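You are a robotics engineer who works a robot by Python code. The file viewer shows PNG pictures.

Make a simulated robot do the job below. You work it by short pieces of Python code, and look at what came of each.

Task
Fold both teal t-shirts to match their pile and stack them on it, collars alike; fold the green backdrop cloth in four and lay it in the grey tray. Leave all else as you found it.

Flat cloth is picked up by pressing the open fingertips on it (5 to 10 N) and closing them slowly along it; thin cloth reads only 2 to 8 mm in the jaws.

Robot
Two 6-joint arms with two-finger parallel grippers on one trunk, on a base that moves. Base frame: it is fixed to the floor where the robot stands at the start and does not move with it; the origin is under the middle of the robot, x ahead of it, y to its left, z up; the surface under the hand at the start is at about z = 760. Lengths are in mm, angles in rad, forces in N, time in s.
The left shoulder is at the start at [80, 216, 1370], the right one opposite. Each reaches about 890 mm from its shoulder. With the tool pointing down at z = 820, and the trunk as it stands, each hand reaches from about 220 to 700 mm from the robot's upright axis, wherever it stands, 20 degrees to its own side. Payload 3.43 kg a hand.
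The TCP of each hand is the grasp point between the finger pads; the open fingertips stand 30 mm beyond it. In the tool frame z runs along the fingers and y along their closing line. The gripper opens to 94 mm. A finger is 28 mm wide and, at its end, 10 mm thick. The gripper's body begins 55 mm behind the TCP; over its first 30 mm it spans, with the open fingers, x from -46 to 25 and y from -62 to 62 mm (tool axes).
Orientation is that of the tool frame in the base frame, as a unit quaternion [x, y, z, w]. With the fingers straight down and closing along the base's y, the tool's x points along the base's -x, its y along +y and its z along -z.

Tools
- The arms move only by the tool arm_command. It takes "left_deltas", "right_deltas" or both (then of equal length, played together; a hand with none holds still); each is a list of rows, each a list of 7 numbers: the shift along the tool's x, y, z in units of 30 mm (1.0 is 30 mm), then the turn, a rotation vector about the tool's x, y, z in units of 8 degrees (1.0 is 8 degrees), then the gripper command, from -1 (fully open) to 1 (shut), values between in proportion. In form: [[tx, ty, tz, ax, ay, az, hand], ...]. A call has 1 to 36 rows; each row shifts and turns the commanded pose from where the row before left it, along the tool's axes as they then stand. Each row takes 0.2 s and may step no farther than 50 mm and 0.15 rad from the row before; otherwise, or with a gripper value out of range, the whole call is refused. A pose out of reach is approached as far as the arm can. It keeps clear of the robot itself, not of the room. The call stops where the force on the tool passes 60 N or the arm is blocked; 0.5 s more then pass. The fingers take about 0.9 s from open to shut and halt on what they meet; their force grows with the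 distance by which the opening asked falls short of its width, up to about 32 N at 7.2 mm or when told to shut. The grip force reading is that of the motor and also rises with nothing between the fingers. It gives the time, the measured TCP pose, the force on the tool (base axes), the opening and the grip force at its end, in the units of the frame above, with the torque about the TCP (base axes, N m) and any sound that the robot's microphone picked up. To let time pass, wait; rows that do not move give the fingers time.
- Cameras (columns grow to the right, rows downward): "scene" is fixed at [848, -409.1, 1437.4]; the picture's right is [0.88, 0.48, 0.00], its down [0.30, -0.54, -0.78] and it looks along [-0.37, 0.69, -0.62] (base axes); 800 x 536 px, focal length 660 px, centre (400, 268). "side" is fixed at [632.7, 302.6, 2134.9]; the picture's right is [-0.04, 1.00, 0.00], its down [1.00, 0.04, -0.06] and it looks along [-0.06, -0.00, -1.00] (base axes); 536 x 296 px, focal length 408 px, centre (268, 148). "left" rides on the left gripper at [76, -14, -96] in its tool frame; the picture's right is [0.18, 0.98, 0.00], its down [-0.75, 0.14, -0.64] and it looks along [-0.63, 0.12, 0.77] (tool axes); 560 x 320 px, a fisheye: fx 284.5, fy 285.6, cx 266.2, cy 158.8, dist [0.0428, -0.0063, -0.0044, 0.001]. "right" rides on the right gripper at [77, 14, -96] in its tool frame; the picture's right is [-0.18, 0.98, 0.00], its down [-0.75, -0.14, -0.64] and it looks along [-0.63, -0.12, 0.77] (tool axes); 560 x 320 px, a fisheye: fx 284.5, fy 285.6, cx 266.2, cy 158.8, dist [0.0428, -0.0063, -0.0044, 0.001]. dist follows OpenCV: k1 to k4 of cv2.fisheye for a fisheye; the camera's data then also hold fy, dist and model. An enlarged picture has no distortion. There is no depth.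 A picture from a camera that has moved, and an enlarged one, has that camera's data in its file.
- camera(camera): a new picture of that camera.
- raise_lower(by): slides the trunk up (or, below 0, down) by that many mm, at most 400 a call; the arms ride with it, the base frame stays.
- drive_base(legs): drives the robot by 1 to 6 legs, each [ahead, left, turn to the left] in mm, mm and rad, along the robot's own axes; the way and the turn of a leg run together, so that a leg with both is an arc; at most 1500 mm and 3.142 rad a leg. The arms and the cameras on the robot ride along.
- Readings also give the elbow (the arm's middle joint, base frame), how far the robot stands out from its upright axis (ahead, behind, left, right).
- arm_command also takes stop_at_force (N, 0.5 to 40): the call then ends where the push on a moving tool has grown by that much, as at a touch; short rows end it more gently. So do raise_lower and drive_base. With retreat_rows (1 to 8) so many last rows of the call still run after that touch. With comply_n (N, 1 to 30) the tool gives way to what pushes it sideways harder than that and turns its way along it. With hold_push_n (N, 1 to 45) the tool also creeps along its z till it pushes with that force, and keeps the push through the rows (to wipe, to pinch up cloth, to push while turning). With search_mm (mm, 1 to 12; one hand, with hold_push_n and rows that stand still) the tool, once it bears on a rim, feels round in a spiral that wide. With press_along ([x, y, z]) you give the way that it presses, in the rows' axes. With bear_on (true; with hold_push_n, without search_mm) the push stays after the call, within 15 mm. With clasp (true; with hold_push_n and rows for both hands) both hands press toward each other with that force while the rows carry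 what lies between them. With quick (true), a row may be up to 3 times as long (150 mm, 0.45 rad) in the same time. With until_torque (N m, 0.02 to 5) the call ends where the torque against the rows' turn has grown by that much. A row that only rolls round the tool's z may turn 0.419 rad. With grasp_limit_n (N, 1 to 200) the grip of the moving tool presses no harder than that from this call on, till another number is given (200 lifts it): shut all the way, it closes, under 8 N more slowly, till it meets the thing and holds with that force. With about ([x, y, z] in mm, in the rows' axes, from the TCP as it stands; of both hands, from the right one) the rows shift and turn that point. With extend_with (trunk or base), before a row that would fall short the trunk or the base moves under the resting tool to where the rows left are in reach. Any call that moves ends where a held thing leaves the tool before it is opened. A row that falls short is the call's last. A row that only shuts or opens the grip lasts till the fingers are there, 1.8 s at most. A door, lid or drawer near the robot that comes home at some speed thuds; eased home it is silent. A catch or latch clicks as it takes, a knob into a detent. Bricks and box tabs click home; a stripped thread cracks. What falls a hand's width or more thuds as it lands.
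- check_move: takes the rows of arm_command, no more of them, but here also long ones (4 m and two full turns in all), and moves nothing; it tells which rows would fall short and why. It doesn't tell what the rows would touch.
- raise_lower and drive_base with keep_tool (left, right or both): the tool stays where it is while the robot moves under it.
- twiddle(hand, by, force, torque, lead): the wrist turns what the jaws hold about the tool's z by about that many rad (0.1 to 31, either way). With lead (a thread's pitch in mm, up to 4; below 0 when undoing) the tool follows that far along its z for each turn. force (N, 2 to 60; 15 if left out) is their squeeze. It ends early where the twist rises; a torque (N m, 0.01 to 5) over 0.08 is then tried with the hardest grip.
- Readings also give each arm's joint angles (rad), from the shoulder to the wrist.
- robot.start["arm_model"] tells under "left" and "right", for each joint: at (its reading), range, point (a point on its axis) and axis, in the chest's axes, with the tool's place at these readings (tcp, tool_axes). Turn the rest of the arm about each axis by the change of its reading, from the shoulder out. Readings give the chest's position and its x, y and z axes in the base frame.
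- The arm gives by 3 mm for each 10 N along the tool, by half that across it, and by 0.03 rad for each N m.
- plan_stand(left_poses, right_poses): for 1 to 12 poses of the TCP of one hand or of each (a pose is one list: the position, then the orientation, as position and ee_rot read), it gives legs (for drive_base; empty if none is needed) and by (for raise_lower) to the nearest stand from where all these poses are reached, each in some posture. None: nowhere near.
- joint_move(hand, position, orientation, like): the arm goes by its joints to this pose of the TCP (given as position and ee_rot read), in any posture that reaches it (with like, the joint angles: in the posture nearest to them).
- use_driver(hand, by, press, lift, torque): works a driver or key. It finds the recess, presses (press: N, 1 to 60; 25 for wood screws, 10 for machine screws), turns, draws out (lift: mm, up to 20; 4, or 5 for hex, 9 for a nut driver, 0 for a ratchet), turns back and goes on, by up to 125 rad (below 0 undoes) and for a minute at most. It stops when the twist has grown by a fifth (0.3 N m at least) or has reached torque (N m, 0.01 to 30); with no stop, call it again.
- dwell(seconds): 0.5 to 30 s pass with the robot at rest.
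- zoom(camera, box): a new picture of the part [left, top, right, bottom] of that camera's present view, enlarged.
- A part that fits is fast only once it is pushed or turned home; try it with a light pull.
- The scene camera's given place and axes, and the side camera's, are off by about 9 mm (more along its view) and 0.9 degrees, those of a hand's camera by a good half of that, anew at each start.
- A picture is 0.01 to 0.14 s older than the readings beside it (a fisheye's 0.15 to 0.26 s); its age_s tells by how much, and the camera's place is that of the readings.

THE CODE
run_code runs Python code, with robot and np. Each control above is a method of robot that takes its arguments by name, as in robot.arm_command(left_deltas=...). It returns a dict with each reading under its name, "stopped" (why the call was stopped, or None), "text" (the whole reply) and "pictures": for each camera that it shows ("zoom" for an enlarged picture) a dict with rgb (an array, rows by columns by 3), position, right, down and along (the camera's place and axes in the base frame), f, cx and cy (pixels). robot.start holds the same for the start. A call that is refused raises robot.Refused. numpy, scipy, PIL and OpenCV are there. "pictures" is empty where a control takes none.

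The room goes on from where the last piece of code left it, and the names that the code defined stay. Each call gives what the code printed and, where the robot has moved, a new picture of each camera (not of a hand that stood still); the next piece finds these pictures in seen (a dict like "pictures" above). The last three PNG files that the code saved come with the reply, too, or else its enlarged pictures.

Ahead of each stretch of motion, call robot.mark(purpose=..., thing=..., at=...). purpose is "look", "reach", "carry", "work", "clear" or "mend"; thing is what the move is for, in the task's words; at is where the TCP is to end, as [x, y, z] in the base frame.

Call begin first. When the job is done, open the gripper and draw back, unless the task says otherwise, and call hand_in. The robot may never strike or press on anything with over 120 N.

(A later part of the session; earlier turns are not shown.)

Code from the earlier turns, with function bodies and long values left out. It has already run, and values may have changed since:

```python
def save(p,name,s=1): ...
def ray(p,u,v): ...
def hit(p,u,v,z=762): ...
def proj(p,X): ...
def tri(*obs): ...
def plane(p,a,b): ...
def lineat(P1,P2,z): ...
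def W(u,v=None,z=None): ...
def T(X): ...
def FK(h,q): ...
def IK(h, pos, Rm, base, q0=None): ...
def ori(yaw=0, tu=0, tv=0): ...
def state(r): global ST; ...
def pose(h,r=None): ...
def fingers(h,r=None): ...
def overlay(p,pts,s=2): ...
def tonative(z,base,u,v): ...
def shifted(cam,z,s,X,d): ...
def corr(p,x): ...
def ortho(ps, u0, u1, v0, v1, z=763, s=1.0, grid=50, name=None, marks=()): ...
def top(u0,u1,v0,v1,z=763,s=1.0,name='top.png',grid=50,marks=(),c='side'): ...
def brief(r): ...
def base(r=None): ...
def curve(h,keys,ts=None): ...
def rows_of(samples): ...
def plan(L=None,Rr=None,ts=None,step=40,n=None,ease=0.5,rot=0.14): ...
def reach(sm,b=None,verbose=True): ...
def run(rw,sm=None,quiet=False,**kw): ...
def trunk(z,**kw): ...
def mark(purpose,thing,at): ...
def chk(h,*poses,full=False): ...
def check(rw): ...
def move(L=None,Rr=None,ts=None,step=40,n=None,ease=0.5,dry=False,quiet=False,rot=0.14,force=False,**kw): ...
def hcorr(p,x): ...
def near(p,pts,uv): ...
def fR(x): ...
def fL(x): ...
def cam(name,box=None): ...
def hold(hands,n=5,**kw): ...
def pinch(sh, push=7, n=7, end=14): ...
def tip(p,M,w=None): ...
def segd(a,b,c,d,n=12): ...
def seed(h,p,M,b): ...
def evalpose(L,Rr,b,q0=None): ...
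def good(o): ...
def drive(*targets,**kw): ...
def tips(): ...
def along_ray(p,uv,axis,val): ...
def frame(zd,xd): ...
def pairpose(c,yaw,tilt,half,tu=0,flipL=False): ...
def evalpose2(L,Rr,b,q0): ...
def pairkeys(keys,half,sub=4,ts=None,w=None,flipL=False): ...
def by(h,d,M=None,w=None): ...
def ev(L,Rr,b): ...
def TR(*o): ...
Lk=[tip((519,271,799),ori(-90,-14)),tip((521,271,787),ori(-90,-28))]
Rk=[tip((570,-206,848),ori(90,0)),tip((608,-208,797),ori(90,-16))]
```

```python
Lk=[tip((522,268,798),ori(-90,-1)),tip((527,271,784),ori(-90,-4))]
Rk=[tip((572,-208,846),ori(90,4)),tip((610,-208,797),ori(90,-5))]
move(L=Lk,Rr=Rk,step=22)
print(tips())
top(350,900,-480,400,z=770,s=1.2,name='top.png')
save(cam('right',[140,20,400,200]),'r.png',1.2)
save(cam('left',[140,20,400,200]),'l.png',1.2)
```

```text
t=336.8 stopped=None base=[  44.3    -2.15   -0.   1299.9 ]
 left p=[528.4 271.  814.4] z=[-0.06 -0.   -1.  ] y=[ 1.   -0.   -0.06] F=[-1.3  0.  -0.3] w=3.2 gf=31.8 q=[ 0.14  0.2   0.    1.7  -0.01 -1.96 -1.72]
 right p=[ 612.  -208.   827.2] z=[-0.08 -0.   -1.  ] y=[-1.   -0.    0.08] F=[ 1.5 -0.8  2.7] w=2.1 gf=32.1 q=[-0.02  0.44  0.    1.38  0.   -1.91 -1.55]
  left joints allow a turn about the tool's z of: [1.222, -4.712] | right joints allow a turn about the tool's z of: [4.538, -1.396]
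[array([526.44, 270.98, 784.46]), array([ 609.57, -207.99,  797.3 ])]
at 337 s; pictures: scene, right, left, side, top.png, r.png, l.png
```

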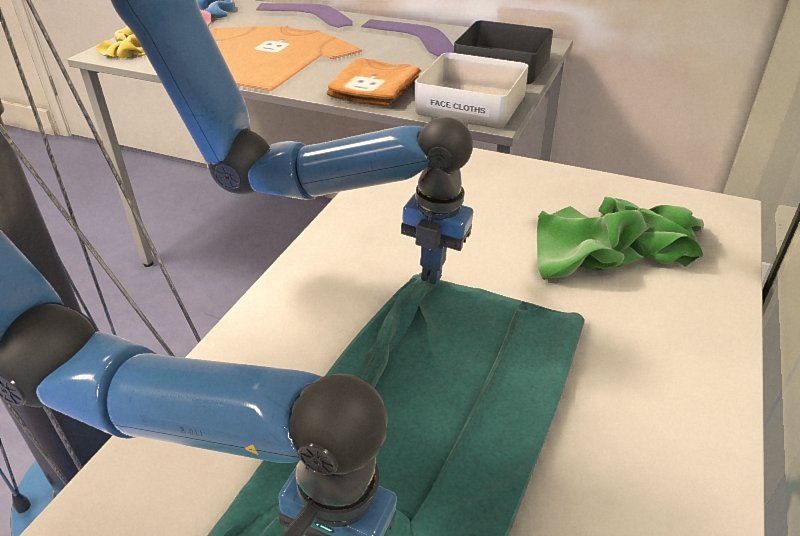

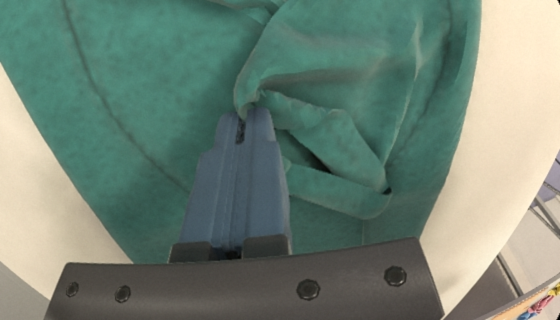

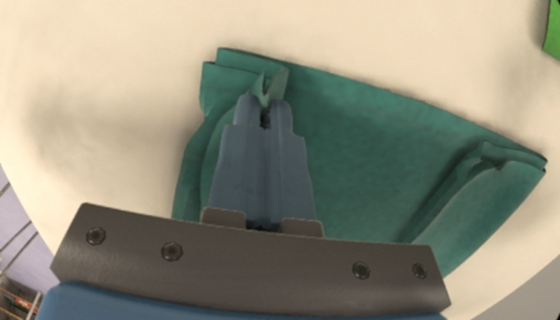

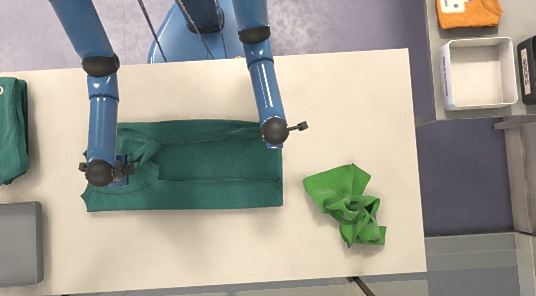

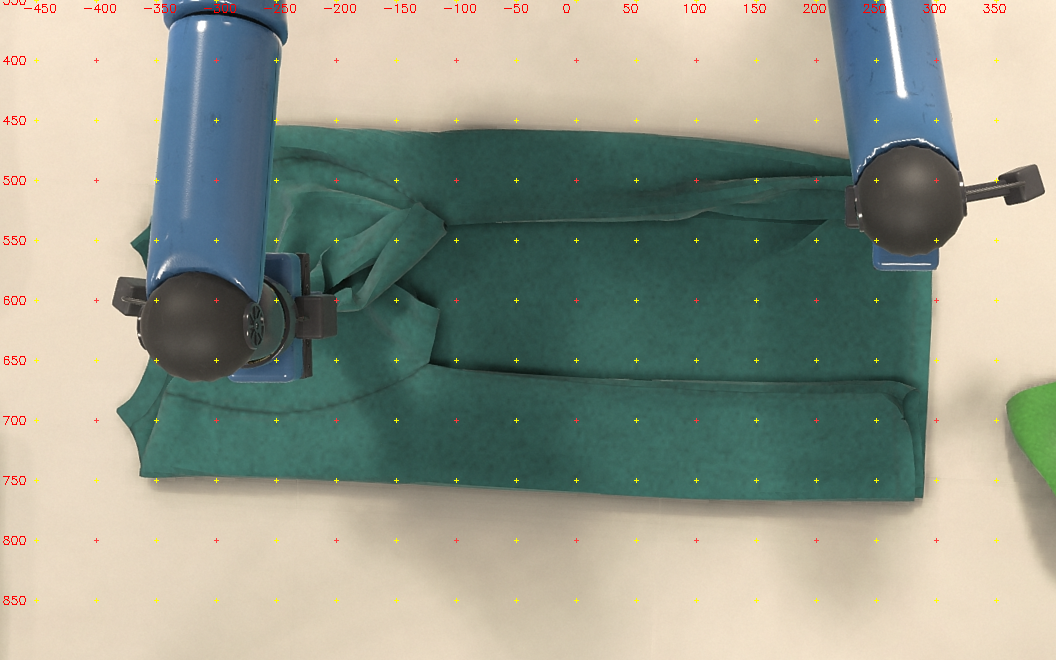

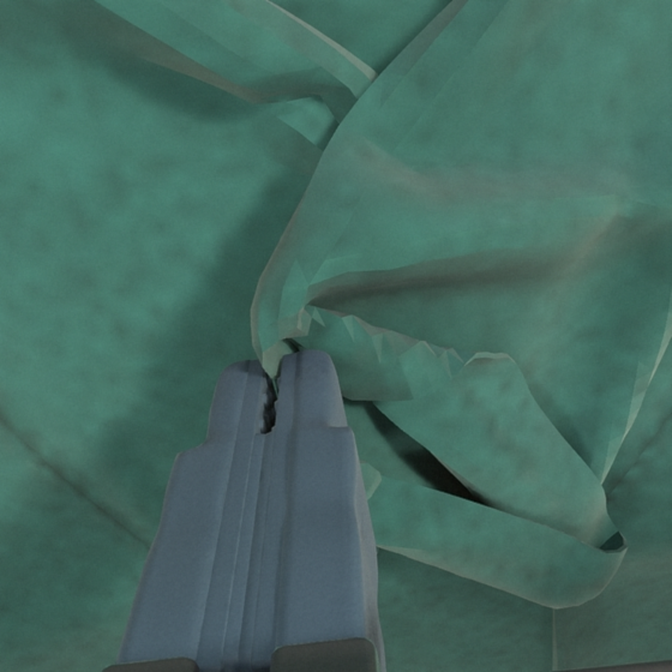

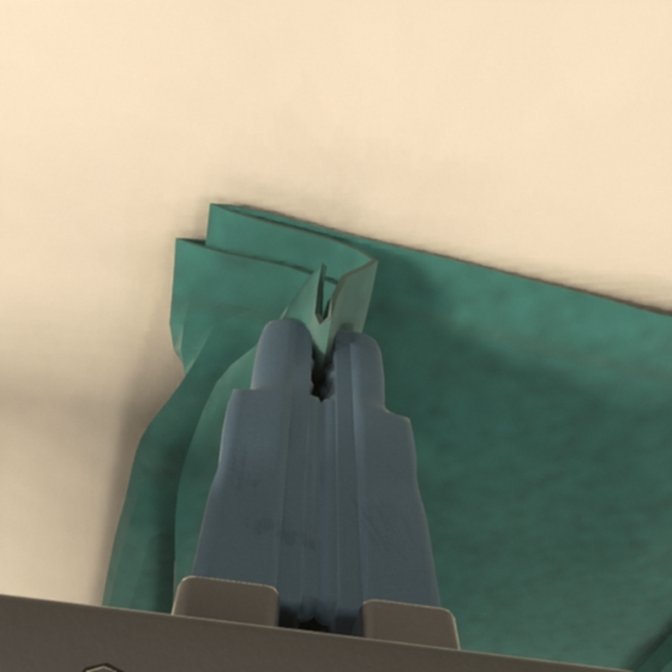

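```python
pl=cam('left',[140,20,400,200])
print(T(hit(pl,211/1.2,204/1.2,766)),T(hit(pl,176/1.2,238/1.2,770)),T(hit(pl,108/1.2,590/1.2,768)))
move(L=[tip((531,271,784),ori(-90,-4))],Rr=[tip((652,-209,795),ori(90,-3))],step=15)
top(350,900,-480,400,z=770,s=1.2,name='top.png')
pl=cam('left',[140,20,400,200]); save(pl,'l.png',1.2)
```

```text
[496.89 298.1  766.  ] [490.42 290.62 770.  ] [470.11 158.53 768.  ]
t=338.3 stopped=None base=[  44.3    -2.15   -0.   1299.9 ]
 left p=[533.1 270.7 813.8] z=[-0.07  0.   -1.  ] y=[ 1.    0.   -0.07] F=[-1.3 -0.6 -0.9] w=3.2 gf=32.5 q=[ 0.14  0.22  0.    1.67 -0.01 -1.96 -1.71]
 right p=[ 653.5 -209.2  824.8] z=[-0.06  0.   -1.  ] y=[-1.   -0.    0.06] F=[ 1.8 -1.   1. ] w=2.1 gf=32.0 q=[-0.02  0.56  0.    1.18  0.   -1.8  -1.56]
  left joints allow a turn about the tool's z of: [1.222, -4.712] | right joints allow a turn about the tool's z of: [4.538, -1.396]
at 345 s; pictures: scene, right, left, side, top.png, l.png
```

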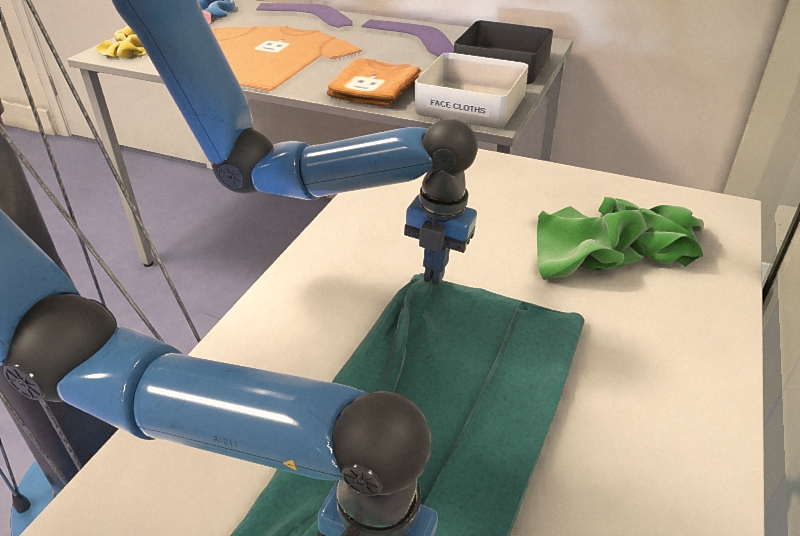

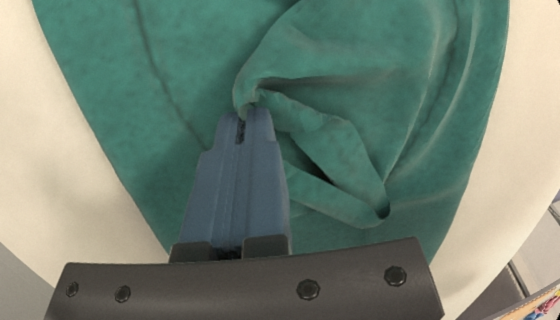

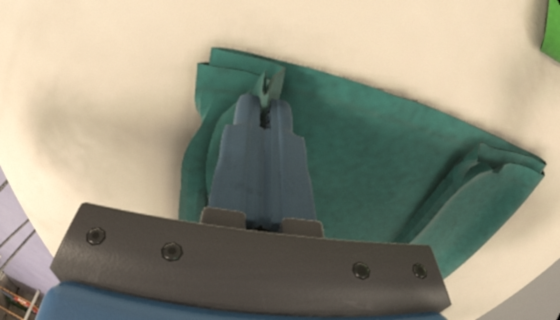

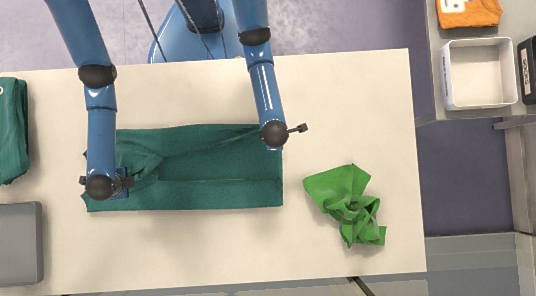

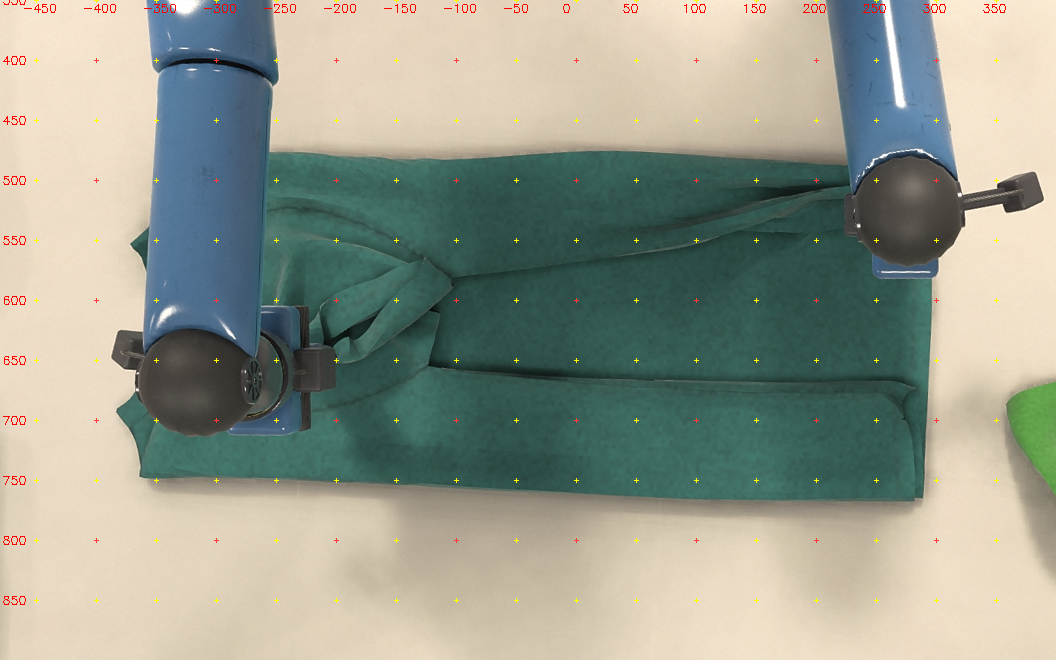

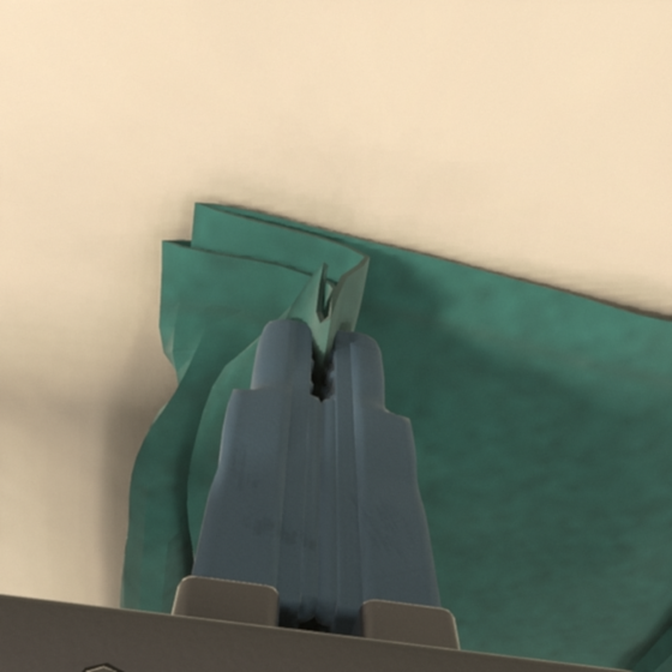

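```python
mark('clear','teal t-shirt',(740,-205,860))
Lk=[tip((531,269,785),ori(-90,-2),56),tip((536,266,778),ori(-90,0),56),tip((575,264,779),ori(-90,0),50),tip((612,264,785),ori(-90,0),44),tip((630,266,830),ori(-90,6),40)]
Rk=[tip((652,-207,798),ori(90,-1),74),tip((657,-204,789),ori(90,0),74),tip((702,-200,789),ori(90,3),62),tip((742,-198,792),ori(90,9),48),tip((752,-198,835),ori(90,12),40)]
move(L=Lk,Rr=Rk,ts=[4,6,9,12,14.5],n=15,ease=0.0)
top(350,900,-480,400,z=770,s=1.2,name='top.png')
```

```text
t=349.6 stopped=None base=[  44.3    -2.15   -0.   1299.9 ]
 left p=[626.8 266.5 859.9] z=[ 0.11 -0.   -0.99] y=[0.99 0.   0.11] F=[-0.6 -1.7 -1.2] w=41.6 gf=0.0 q=[ 0.11  0.4   0.    1.55  0.01 -1.84 -1.68]
 right p=[ 745.6 -197.9  864.5] z=[ 0.21 -0.   -0.98] y=[-0.98  0.01 -0.21] F=[ 1.4 -1.3  0.1] w=40.1 gf=0.0 q=[-0.04  0.69  0.    1.06 -0.01 -1.54 -1.53]
  left joints allow a turn about the tool's z of: [1.222, -4.538] | right joints allow a turn about the tool's z of: [4.538, -1.396]
at 350 s; pictures: scene, right, left, side, top.png
```

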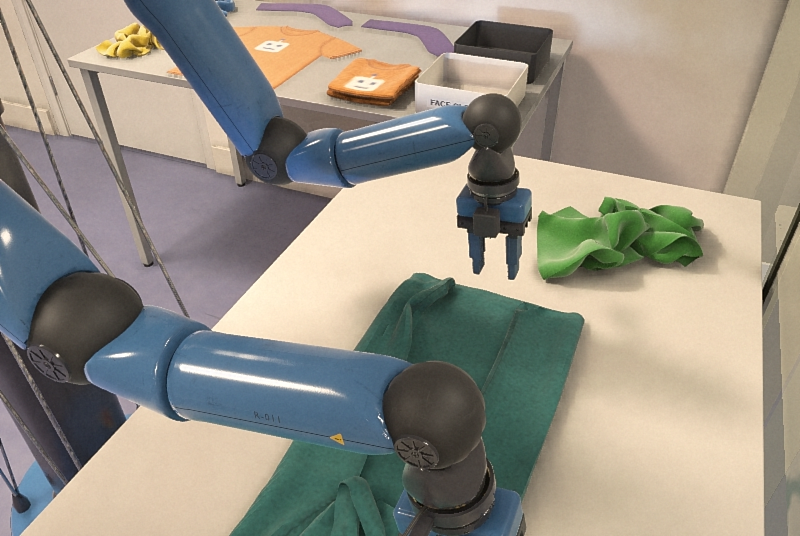

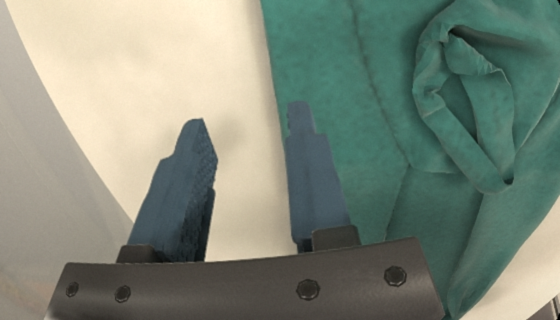

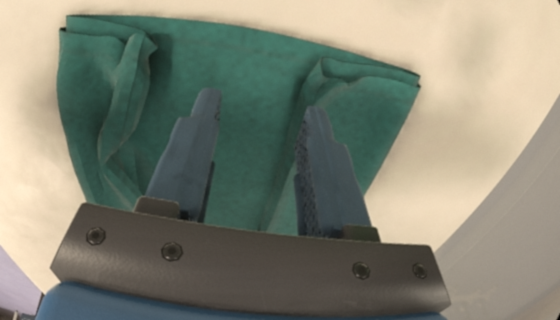

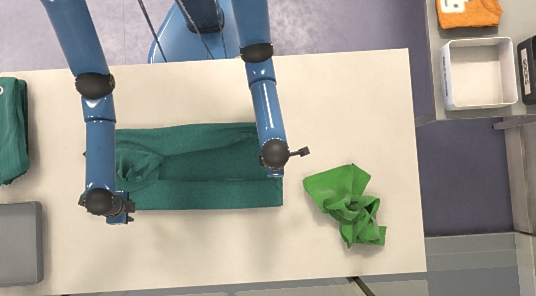

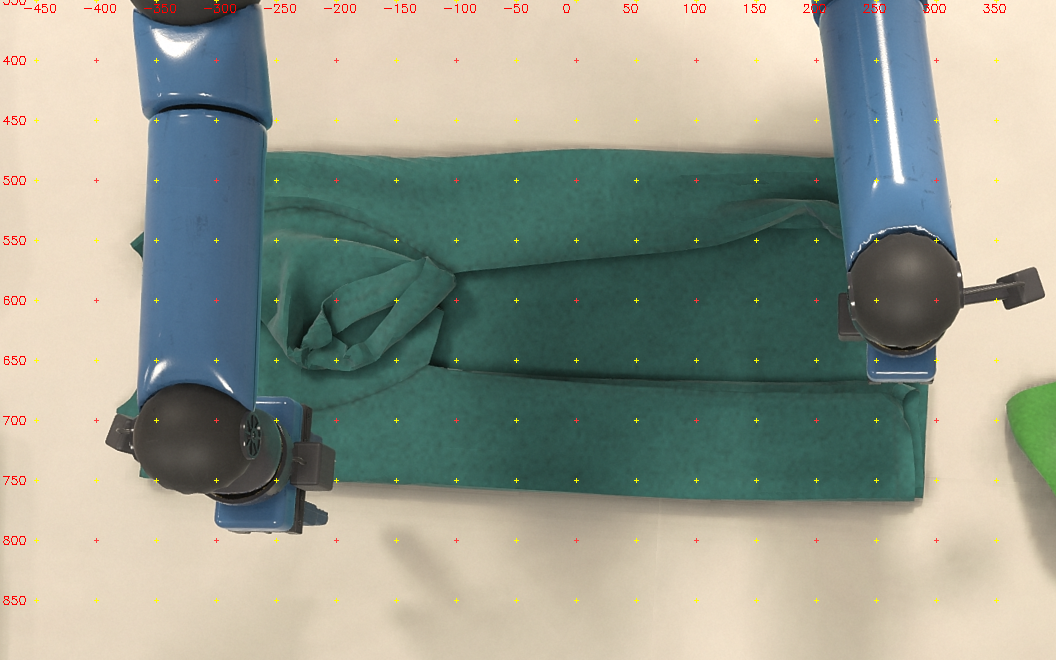

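```python
pr=cam('right',[390,0,560,210]); save(pr,'r.png',1.5)
pt2=cam('side',[105,135,175,195]); save(pt2,'t2.png',2)
ps=cam('scene',[340,250,520,400]); save(ps,'s.png',1.5)
```

```text
at 350 s; pictures: r.png, t2.png, s.png
```

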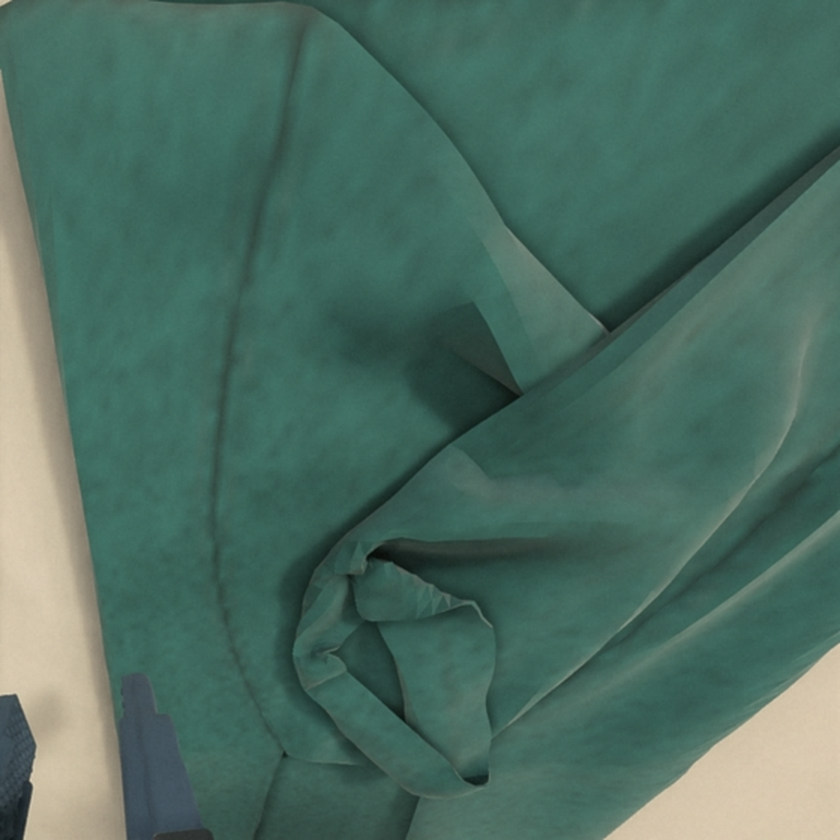

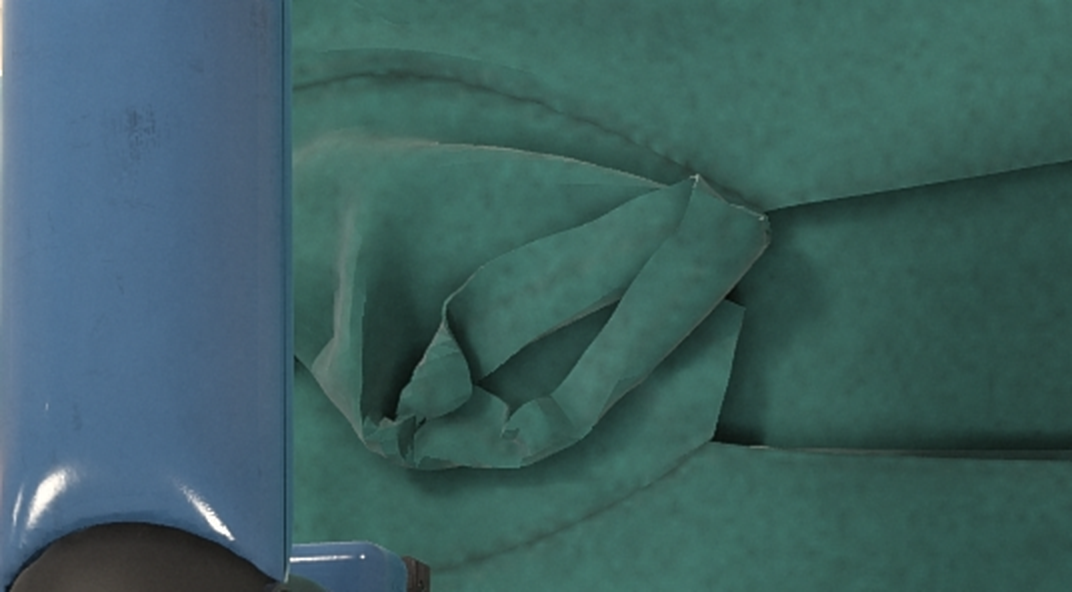

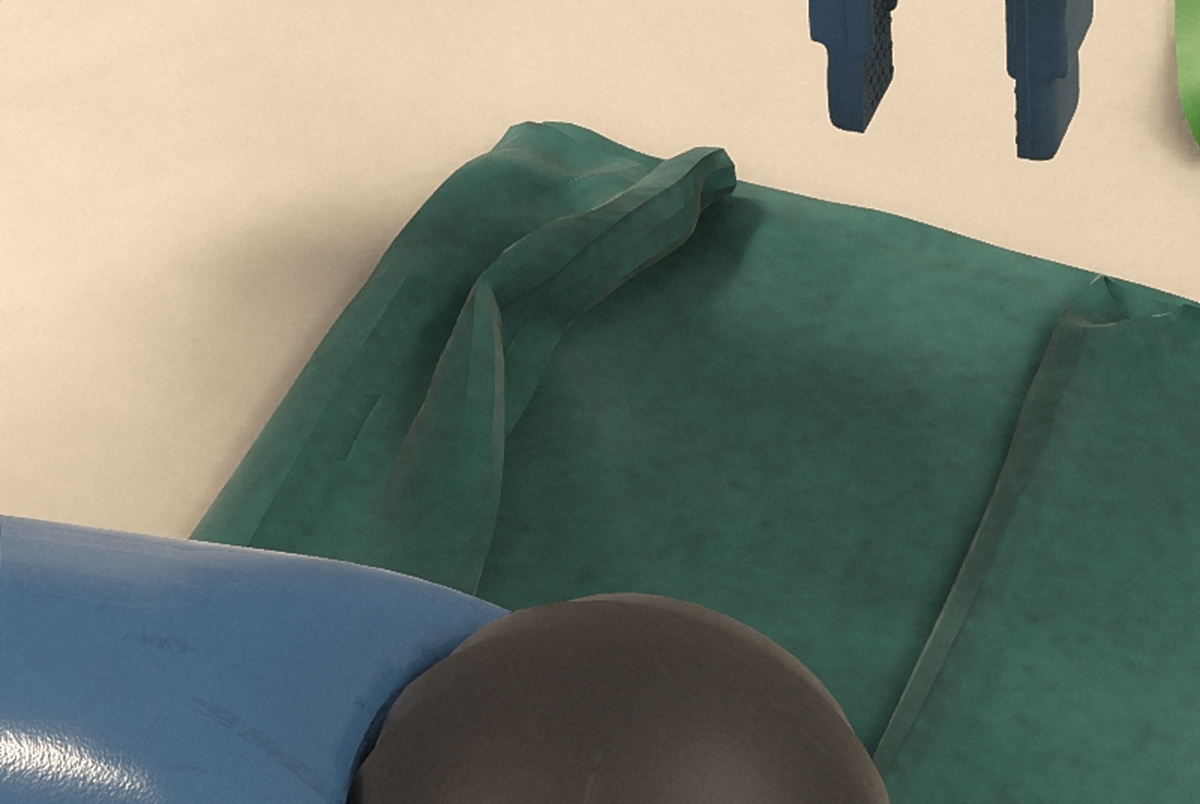

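```python
for nm,a,b in [('tip',(478,603),(445,305)),('corner',(488,780),(697,177)),('c2',(335,655),(507,432)),('c3',(310,688),(550,398)),('c4',(363,545),(368,425)),('c5',(358,615),(465,400)),('armpit far',(284,755),(716,441))]:
    print(nm,TR((pr,a[0]/1.5,a[1]/1.5),(pt2,b[0]/2,b[1]/2)))
pl=cam('left',[50,0,230,220]); save(pl,'l.png',1.5)
```

```text
tip (array([ 603.4, -205.7,  786. ]), [0.8, 0.8])
corner (array([ 566.9, -117.7,  790.9]), [1.9, 1.9])
c2 (array([ 646.4, -187.7,  784.7]), [0.1, 0.1])
c3 (array([ 643.9, -171.1,  781. ]), [8.4, 8.4])
c4 (array([ 643.7, -232.4,  784.9]), [2.8, 2.8])
c5 (array([ 636.7, -202.6,  777.4]), [2.1, 2.1])
armpit far (array([ 654.9, -120.3,  775.1]), [1.2, 1.2])
at 350 s; pictures: l.png
```

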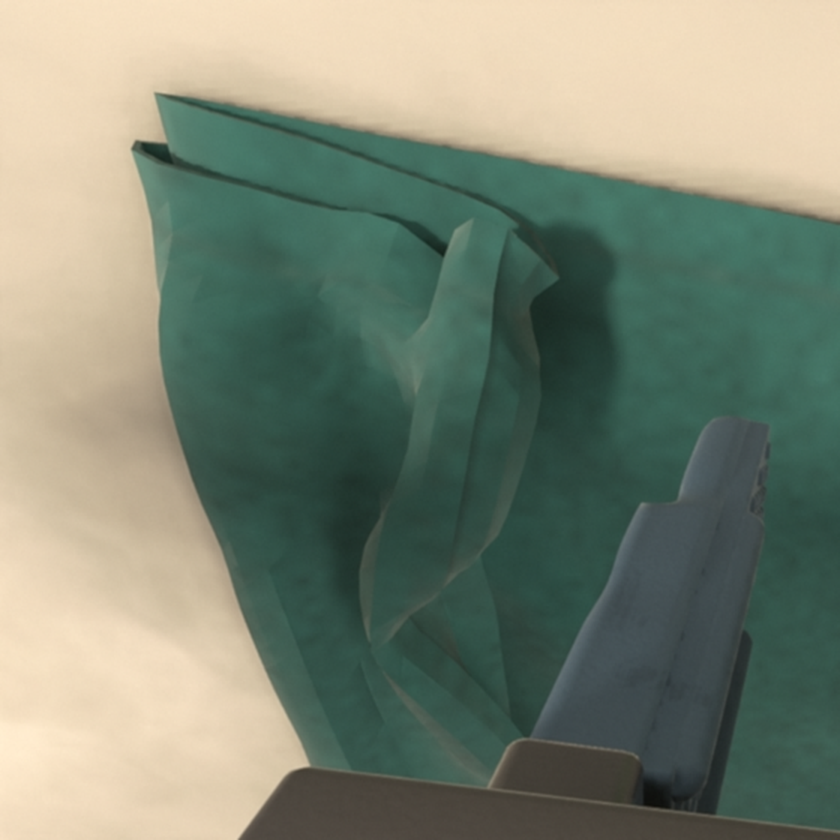

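```python
A0=((np.array([522,266,792.8]),ori(0)),(np.array([735,258,792.8]),ori(0)))
A1=(tip((520,175,930),ori(0,12,0)),tip((733,168,930),ori(0,12,0)))
for hd in (10,15,20,25):
  for cz in (1380,1430):
    for bv in (80,130,180,230,280):
        b=(45,bv,np.radians(hd),cz); o=[evalpose(*P,b) for P in (A0,A1)]
        if all(o_[h]['e']<6 for o_ in o for h in ('left','right')): print(hd,b[1],cz,[(good(x),x['aa'],x['left']['st'],x['right']['st'],x['left']['e'],x['right']['e']) for x in o])
```

```text
20 280 1380 [(False, 115, 144, 158, 0, 0), (False, 33, 135, 158, 0, 0)]
25 230 1380 [(True, 118, 145, 158, 0, 0), (False, 49, 132, 158, 0, 0)]
25 280 1380 [(False, 96, 144, 158, 0, 0), (False, 29, 128, 158, 0, 0)]
at 350 s; pictures: none, as the robot has not moved
```

```python
import linecache
res=[]
for tl in (0,6,12):
 for hd in (15,22,30):
  for cz in (1270,1310,1350):
    for bv in (60,110,160,210):
        b=(45,bv,np.radians(hd),cz)
        A0=((np.array([524,266,792.8]),ori(0)),tip((730,258,763),ori(0,tl)))
        o=evalpose(*A0,b)
        if not good(o): continue
        A1=(tip((522,205,830),ori(0,5,0)),tip((728,198,830),ori(0,tl+5,0)))
        o1=evalpose(*A1,b)
        A2=(tip((522,185,900),ori(0,18,5)),tip((728,178,900),ori(0,20,5)))
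        o2=evalpose(*A2,b)
        print(tl,hd,cz,bv,'aa',o['aa'],[(good(x),x['aa'],x['left']['e'],x['right']['e']) for x in (o1,o2)])
```

```text
0 22 1270 110 aa 121 [(False, 99, 0, 0), (False, 88, 0, 0)]
0 30 1270 60 aa 128 [(False, 109, 0, 0), (False, 99, 0, 0)]
0 30 1310 110 aa 118 [(False, 96, 0, 0), (False, 85, 0, 0)]
0 30 1350 110 aa 142 [(False, 96, 0, 0), (False, 86, 0, 0)]
6 22 1270 60 aa 123 [(False, 102, 0, 0), (False, 102, 0, 0)]
6 30 1310 60 aa 119 [(False, 101, 0, 0), (False, 100, 0, 0)]
at 350 s; pictures: none, as the robot has not moved
```

```python
mark('work','teal t-shirt: slide it nearer for the half fold',(336,-195,794))
Lk=[((545,140,850),ori(-90,4),20),((514,88,812),ori(-90,0),14),((513,85,794),ori(-90,0),14)]
Rk=[((580,-196,852),ori(90,5),20),((512,-195,812),ori(90,0),14),((510,-195,794),ori(90,0),14)]
move(L=Lk,Rr=Rk,ts=[4,7.5,10],n=11,ease=0.3)
r=move(L=[((335,85,794),ori(-90,0),14)],Rr=[((339,-195,794),ori(90,0),14)],n=10,ease=0.6)
top(230,780,-480,400,z=770,s=1.2,name='top.png')
```

```text
t=352.7 stopped=None base=[  44.3    -2.15   -0.   1299.9 ]
 left p=[512.2  85.5 795.1] z=[-0.  0. -1.] y=[ 1.  0. -0.] F=[0.6 0.  2.4] w=11.2 gf=1.5 q=[-0.31  0.16  0.    1.69  0.   -1.85 -1.25]
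 right p=[ 510.4 -196.1  795.5] z=[ 0. -0. -1.] y=[-1.   -0.01 -0.  ] F=[0.9 0.4 7.2] w=12.9 gf=0.1 q=[-0.06  0.1   0.    1.77 -0.   -1.87 -1.52]
  left joints allow a turn about the tool's z of: [1.745, -4.189] | right joints allow a turn about the tool's z of: [4.363, -1.396]
t=355.1 stopped=None base=[  44.3    -2.15   -0.   1299.9 ]
 left p=[335.9  85.3 794.9] z=[ 0.  0. -1.] y=[ 1.   -0.01  0.  ] F=[ 1.  -1.2  2.8] w=14.1 gf=0.1 q=[-0.54 -0.29  0.    2.16 -0.   -1.87 -1.04]
 right p=[ 339.6 -194.2  795.2] z=[ 0.01 -0.   -1.  ] y=[-1.    0.   -0.01] F=[4.5 0.2 6.3] w=12.9 gf=0.1 q=[-0.12 -0.38  0.    2.22  0.   -1.84 -1.46]
  left joints allow a turn about the tool's z of: [1.92, -4.014] | right joints allow a turn about the tool's z of: [4.363, -1.396]
at 355 s; pictures: scene, right, left, side, top.png
```

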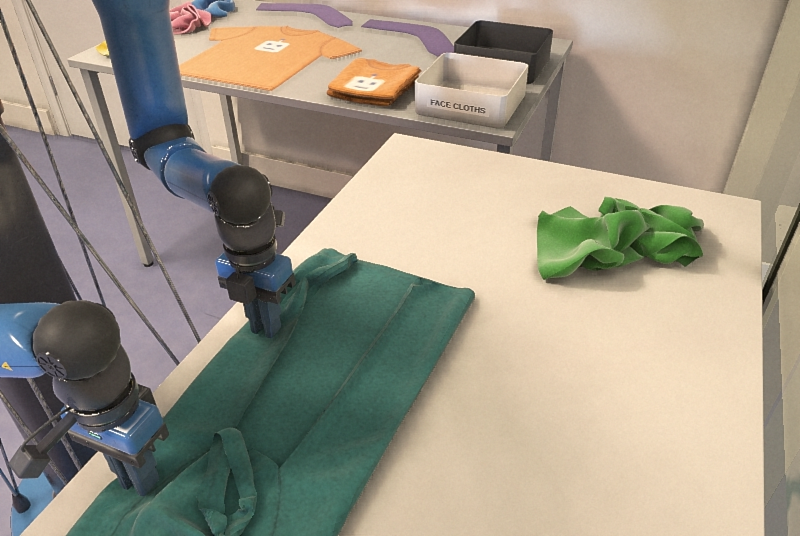

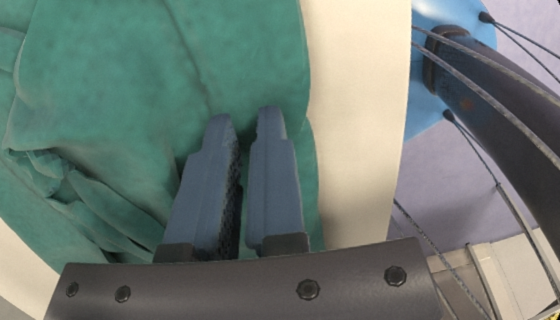

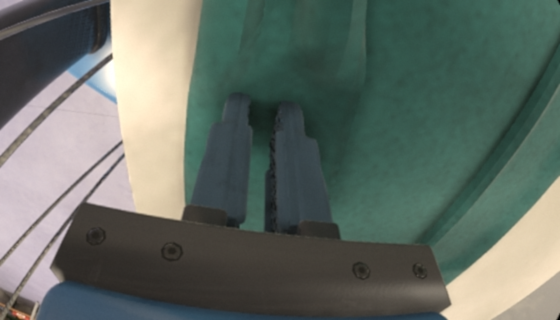

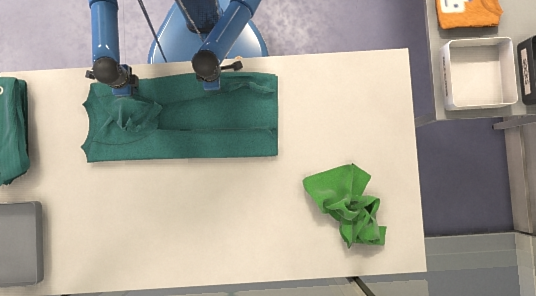

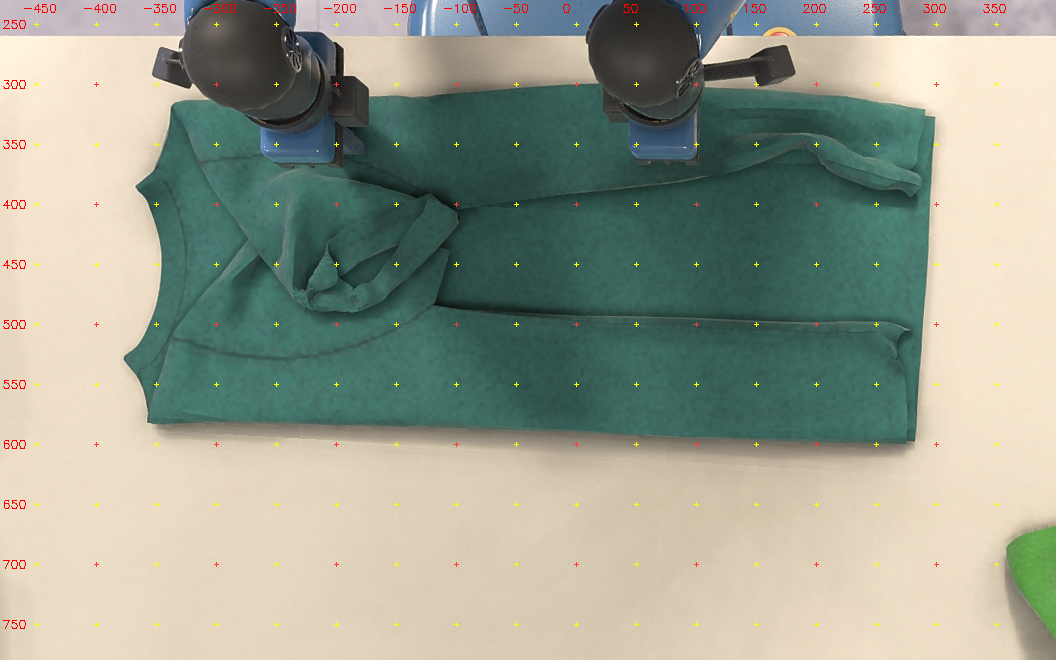

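```python
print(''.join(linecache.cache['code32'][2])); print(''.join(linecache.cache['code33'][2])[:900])
b=(42,115,np.radians(15),1430)
print(ev(((348,261,792.8),ori(0)),((560,249,792.8),ori(0)),b),evalpose(((348,261,792.8),ori(0)),((560,249,792.8),ori(0)),b)['aa'])
```

```text
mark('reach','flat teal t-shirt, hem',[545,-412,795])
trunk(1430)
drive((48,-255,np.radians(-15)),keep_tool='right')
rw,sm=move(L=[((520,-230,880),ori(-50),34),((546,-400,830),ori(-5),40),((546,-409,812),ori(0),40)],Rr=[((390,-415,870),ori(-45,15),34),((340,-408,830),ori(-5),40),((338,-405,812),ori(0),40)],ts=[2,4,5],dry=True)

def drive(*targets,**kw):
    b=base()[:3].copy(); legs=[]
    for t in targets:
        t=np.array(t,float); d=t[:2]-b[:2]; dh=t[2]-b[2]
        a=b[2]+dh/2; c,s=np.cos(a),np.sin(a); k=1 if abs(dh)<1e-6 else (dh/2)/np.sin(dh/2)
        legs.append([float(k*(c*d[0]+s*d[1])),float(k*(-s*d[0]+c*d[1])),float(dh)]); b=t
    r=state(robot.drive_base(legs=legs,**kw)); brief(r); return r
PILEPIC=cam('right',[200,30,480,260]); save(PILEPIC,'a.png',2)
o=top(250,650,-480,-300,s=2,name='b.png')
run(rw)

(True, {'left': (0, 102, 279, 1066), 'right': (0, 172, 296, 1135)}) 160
at 355 s; pictures: none, as the robot has not moved
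```

```python
mark('reach','teal t-shirt, hem',(560,249,793))
trunk(1430)
drive((42,115,np.radians(15)))
move(L=[((325,272,880),ori(-40),28),((346,262,835),ori(-6),40),((348,261,812),ori(0),40)],Rr=[((500,120,890),ori(55,4),28),((557,238,838),ori(8),40),((560,249,812),ori(0),40)],ts=[2,4,5])
save(cam('right',[100,0,440,220]),'r.png',1.2)
save(cam('left',[100,0,440,220]),'l.png',1.2)
```

```text
t=357.5 stopped=None base=[  44.3    -2.15   -0.   1430.3 ]
 left p=[335.3  86.2 922.3] z=[ 0.  0. -1.] y=[ 1.   -0.01  0.  ] F=[-0.4 -1.7 -0.2] w=14.2 gf=0.1 q=[-0.54 -0.29  0.    2.15 -0.   -1.86 -1.04]
 right p=[ 339.3 -194.7  922.7] z=[ 0.  0. -1.] y=[-1.  0.  0.] F=[ 1.5 -0.3  2.1] w=12.9 gf=0.0 q=[-0.11 -0.38  0.    2.22  0.   -1.84 -1.46]
t=359.4 stopped=None base=[  41.89  115.36    0.26 1430.3 ]
 left p=[299.  277.5 923.2] z=[ 0.  0. -1.] y=[0.97 0.26 0.  ] F=[ 0.1 -0.4 -0.6] w=14.2 gf=0.1 q=[-0.54 -0.29  0.    2.15 -0.   -1.86 -1.04]
 right p=[376.1   7.7 923.3] z=[ 0.  0. -1.] y=[-0.97 -0.26  0.  ] F=[ 0.7 -0.2  0.9] w=12.9 gf=0.0 q=[-0.11 -0.38  0.    2.22  0.   -1.84 -1.46]
t=363.7 stopped=None base=[  42.15  114.93    0.26 1430.3 ]
 left p=[349.  259.5 811.5] z=[-0. -0. -1.] y=[ 0.  1. -0.] F=[-0.1 -0.1 -0.6] w=40.3 gf=0.2 q=[-0.55 -0.15  0.    1.68  0.   -1.53  0.28]
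 right p=[560.4 248.  812. ] z=[-0.   -0.01 -1.  ] y=[-0.    1.   -0.01] F=[ 3.2 -0.7  1.1] w=40.1 gf=0.0 q=[-0.43  0.49  0.    0.85 -0.   -1.34  0.7 ]
  left joints allow a turn about the tool's z of: [3.142, -2.618] | right joints allow a turn about the tool's z of: [2.269, -3.665]
at 364 s; pictures: scene, right, left, side, r.png, l.png
```

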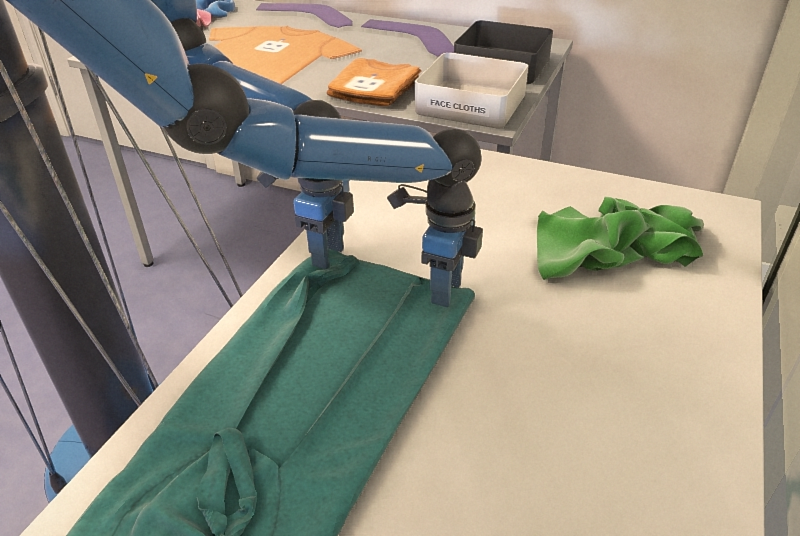

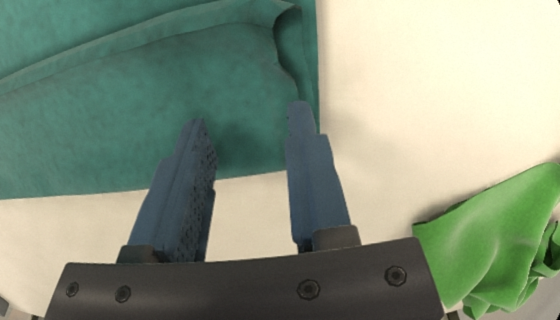

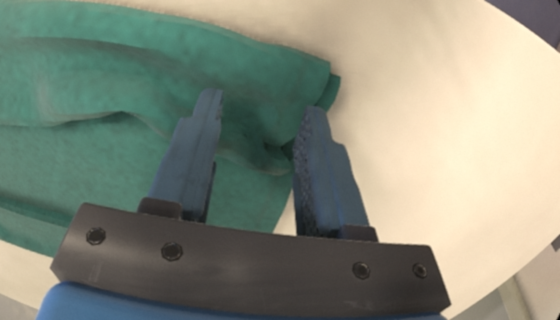

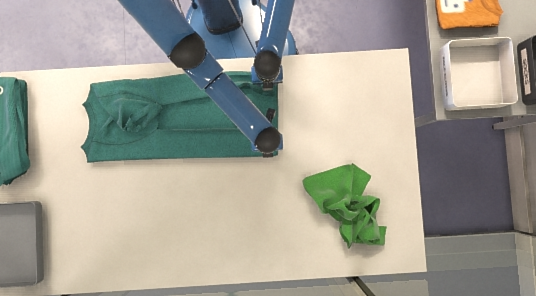

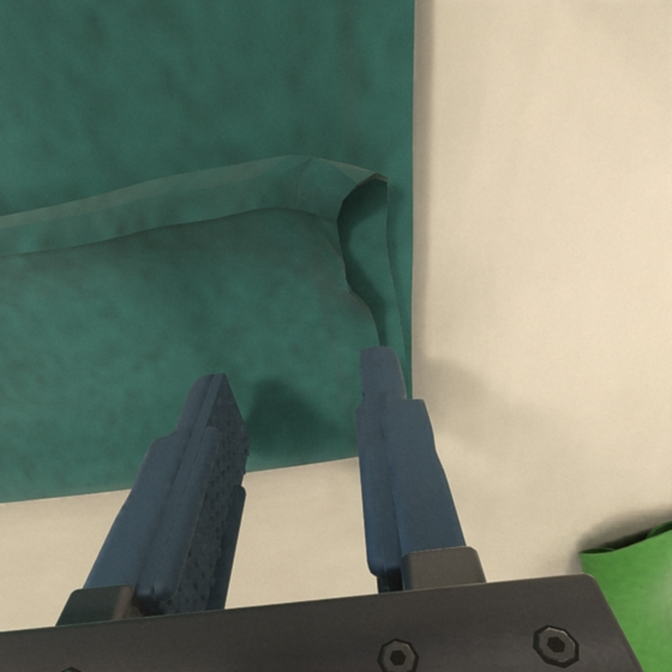

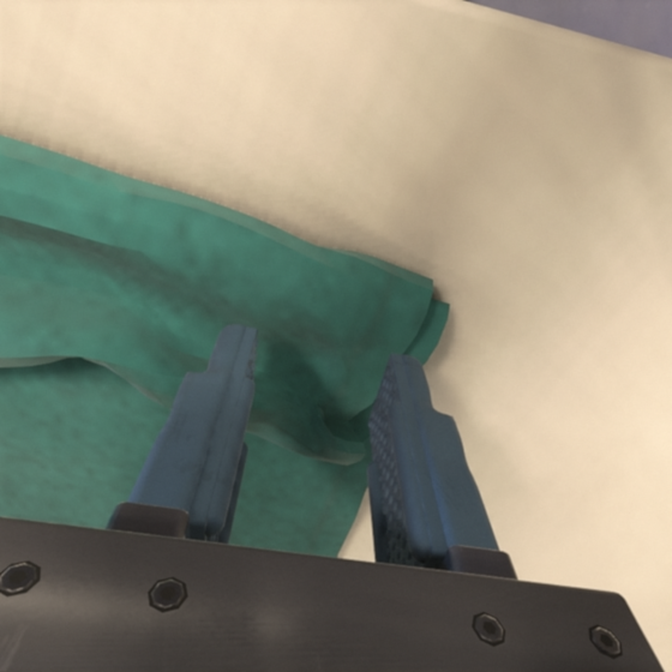

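```python
r=move(L=[((346,261.5,802),ori(0),40),((346,261.5,792.8),ori(0),40)],Rr=[((560,250,802),ori(0),40),((560,250,792.8),ori(0),40)],ts=[2,4],n=5,ease=0)
mark('work','teal t-shirt: fold it in half',(548,-320,825))
r=pinch({'left':(0,-1,0),'right':(0,-1,0)},push=None,n=5,end=18)
if min(r['left_grip_width'],r['right_grip_width'])>3:
    r=move(L=[tip((346,228,805),ori(0,4)),tip((346,201,850),ori(0,6,5))],Rr=[tip((560,217,805),ori(0,3)),tip((560,190,850),ori(0,4,5))],ts=[1,2],n=6)
save(cam('right',[100,0,440,220]),'r.png',1.2)
save(cam('left',[100,0,440,220]),'l.png',1.2)
```

```text
t=365.1 stopped=None base=[  42.15  114.93    0.26 1430.7 ]
 left p=[345.3 261.2 795.6] z=[-0.  0. -1.] y=[0. 1. 0.] F=[-0.1  0.2  4.1] w=40.1 gf=0.0 q=[-0.55 -0.15  0.    1.62 -0.   -1.48  0.28]
 right p=[560.2 249.9 795.7] z=[ 0.    0.01 -1.  ] y=[0.01 1.   0.01] F=[ 1.9 -2.8  6.4] w=40.1 gf=0.0 q=[-0.43  0.52  0.    0.74  0.   -1.25  0.7 ]
  left joints allow a turn about the tool's z of: [3.142, -2.618] | right joints allow a turn about the tool's z of: [2.269, -3.665]
t=366.9 stopped=None base=[  42.15  114.93    0.26 1430.4 ]
 left p=[345.4 244.1 795.4] z=[ 0.  0. -1.] y=[-0.  1.  0.] F=[-0.6  0.9  5. ] w=3.8 gf=29.3 q=[-0.6  -0.14  0.    1.62 -0.   -1.48  0.34]
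 right p=[560.5 233.7 795.2] z=[ 0.01  0.02 -1.  ] y=[0.   1.   0.02] F=[1.3 2.1 4.1] w=2.5 gf=15.1 q=[-0.4   0.46  0.    0.83  0.01 -1.28  0.67]
  left joints allow a turn about the tool's z of: [3.316, -2.618] | right joints allow a turn about the tool's z of: [2.269, -3.665]
at 367 s; pictures: scene, right, left, side, r.png, l.png
```

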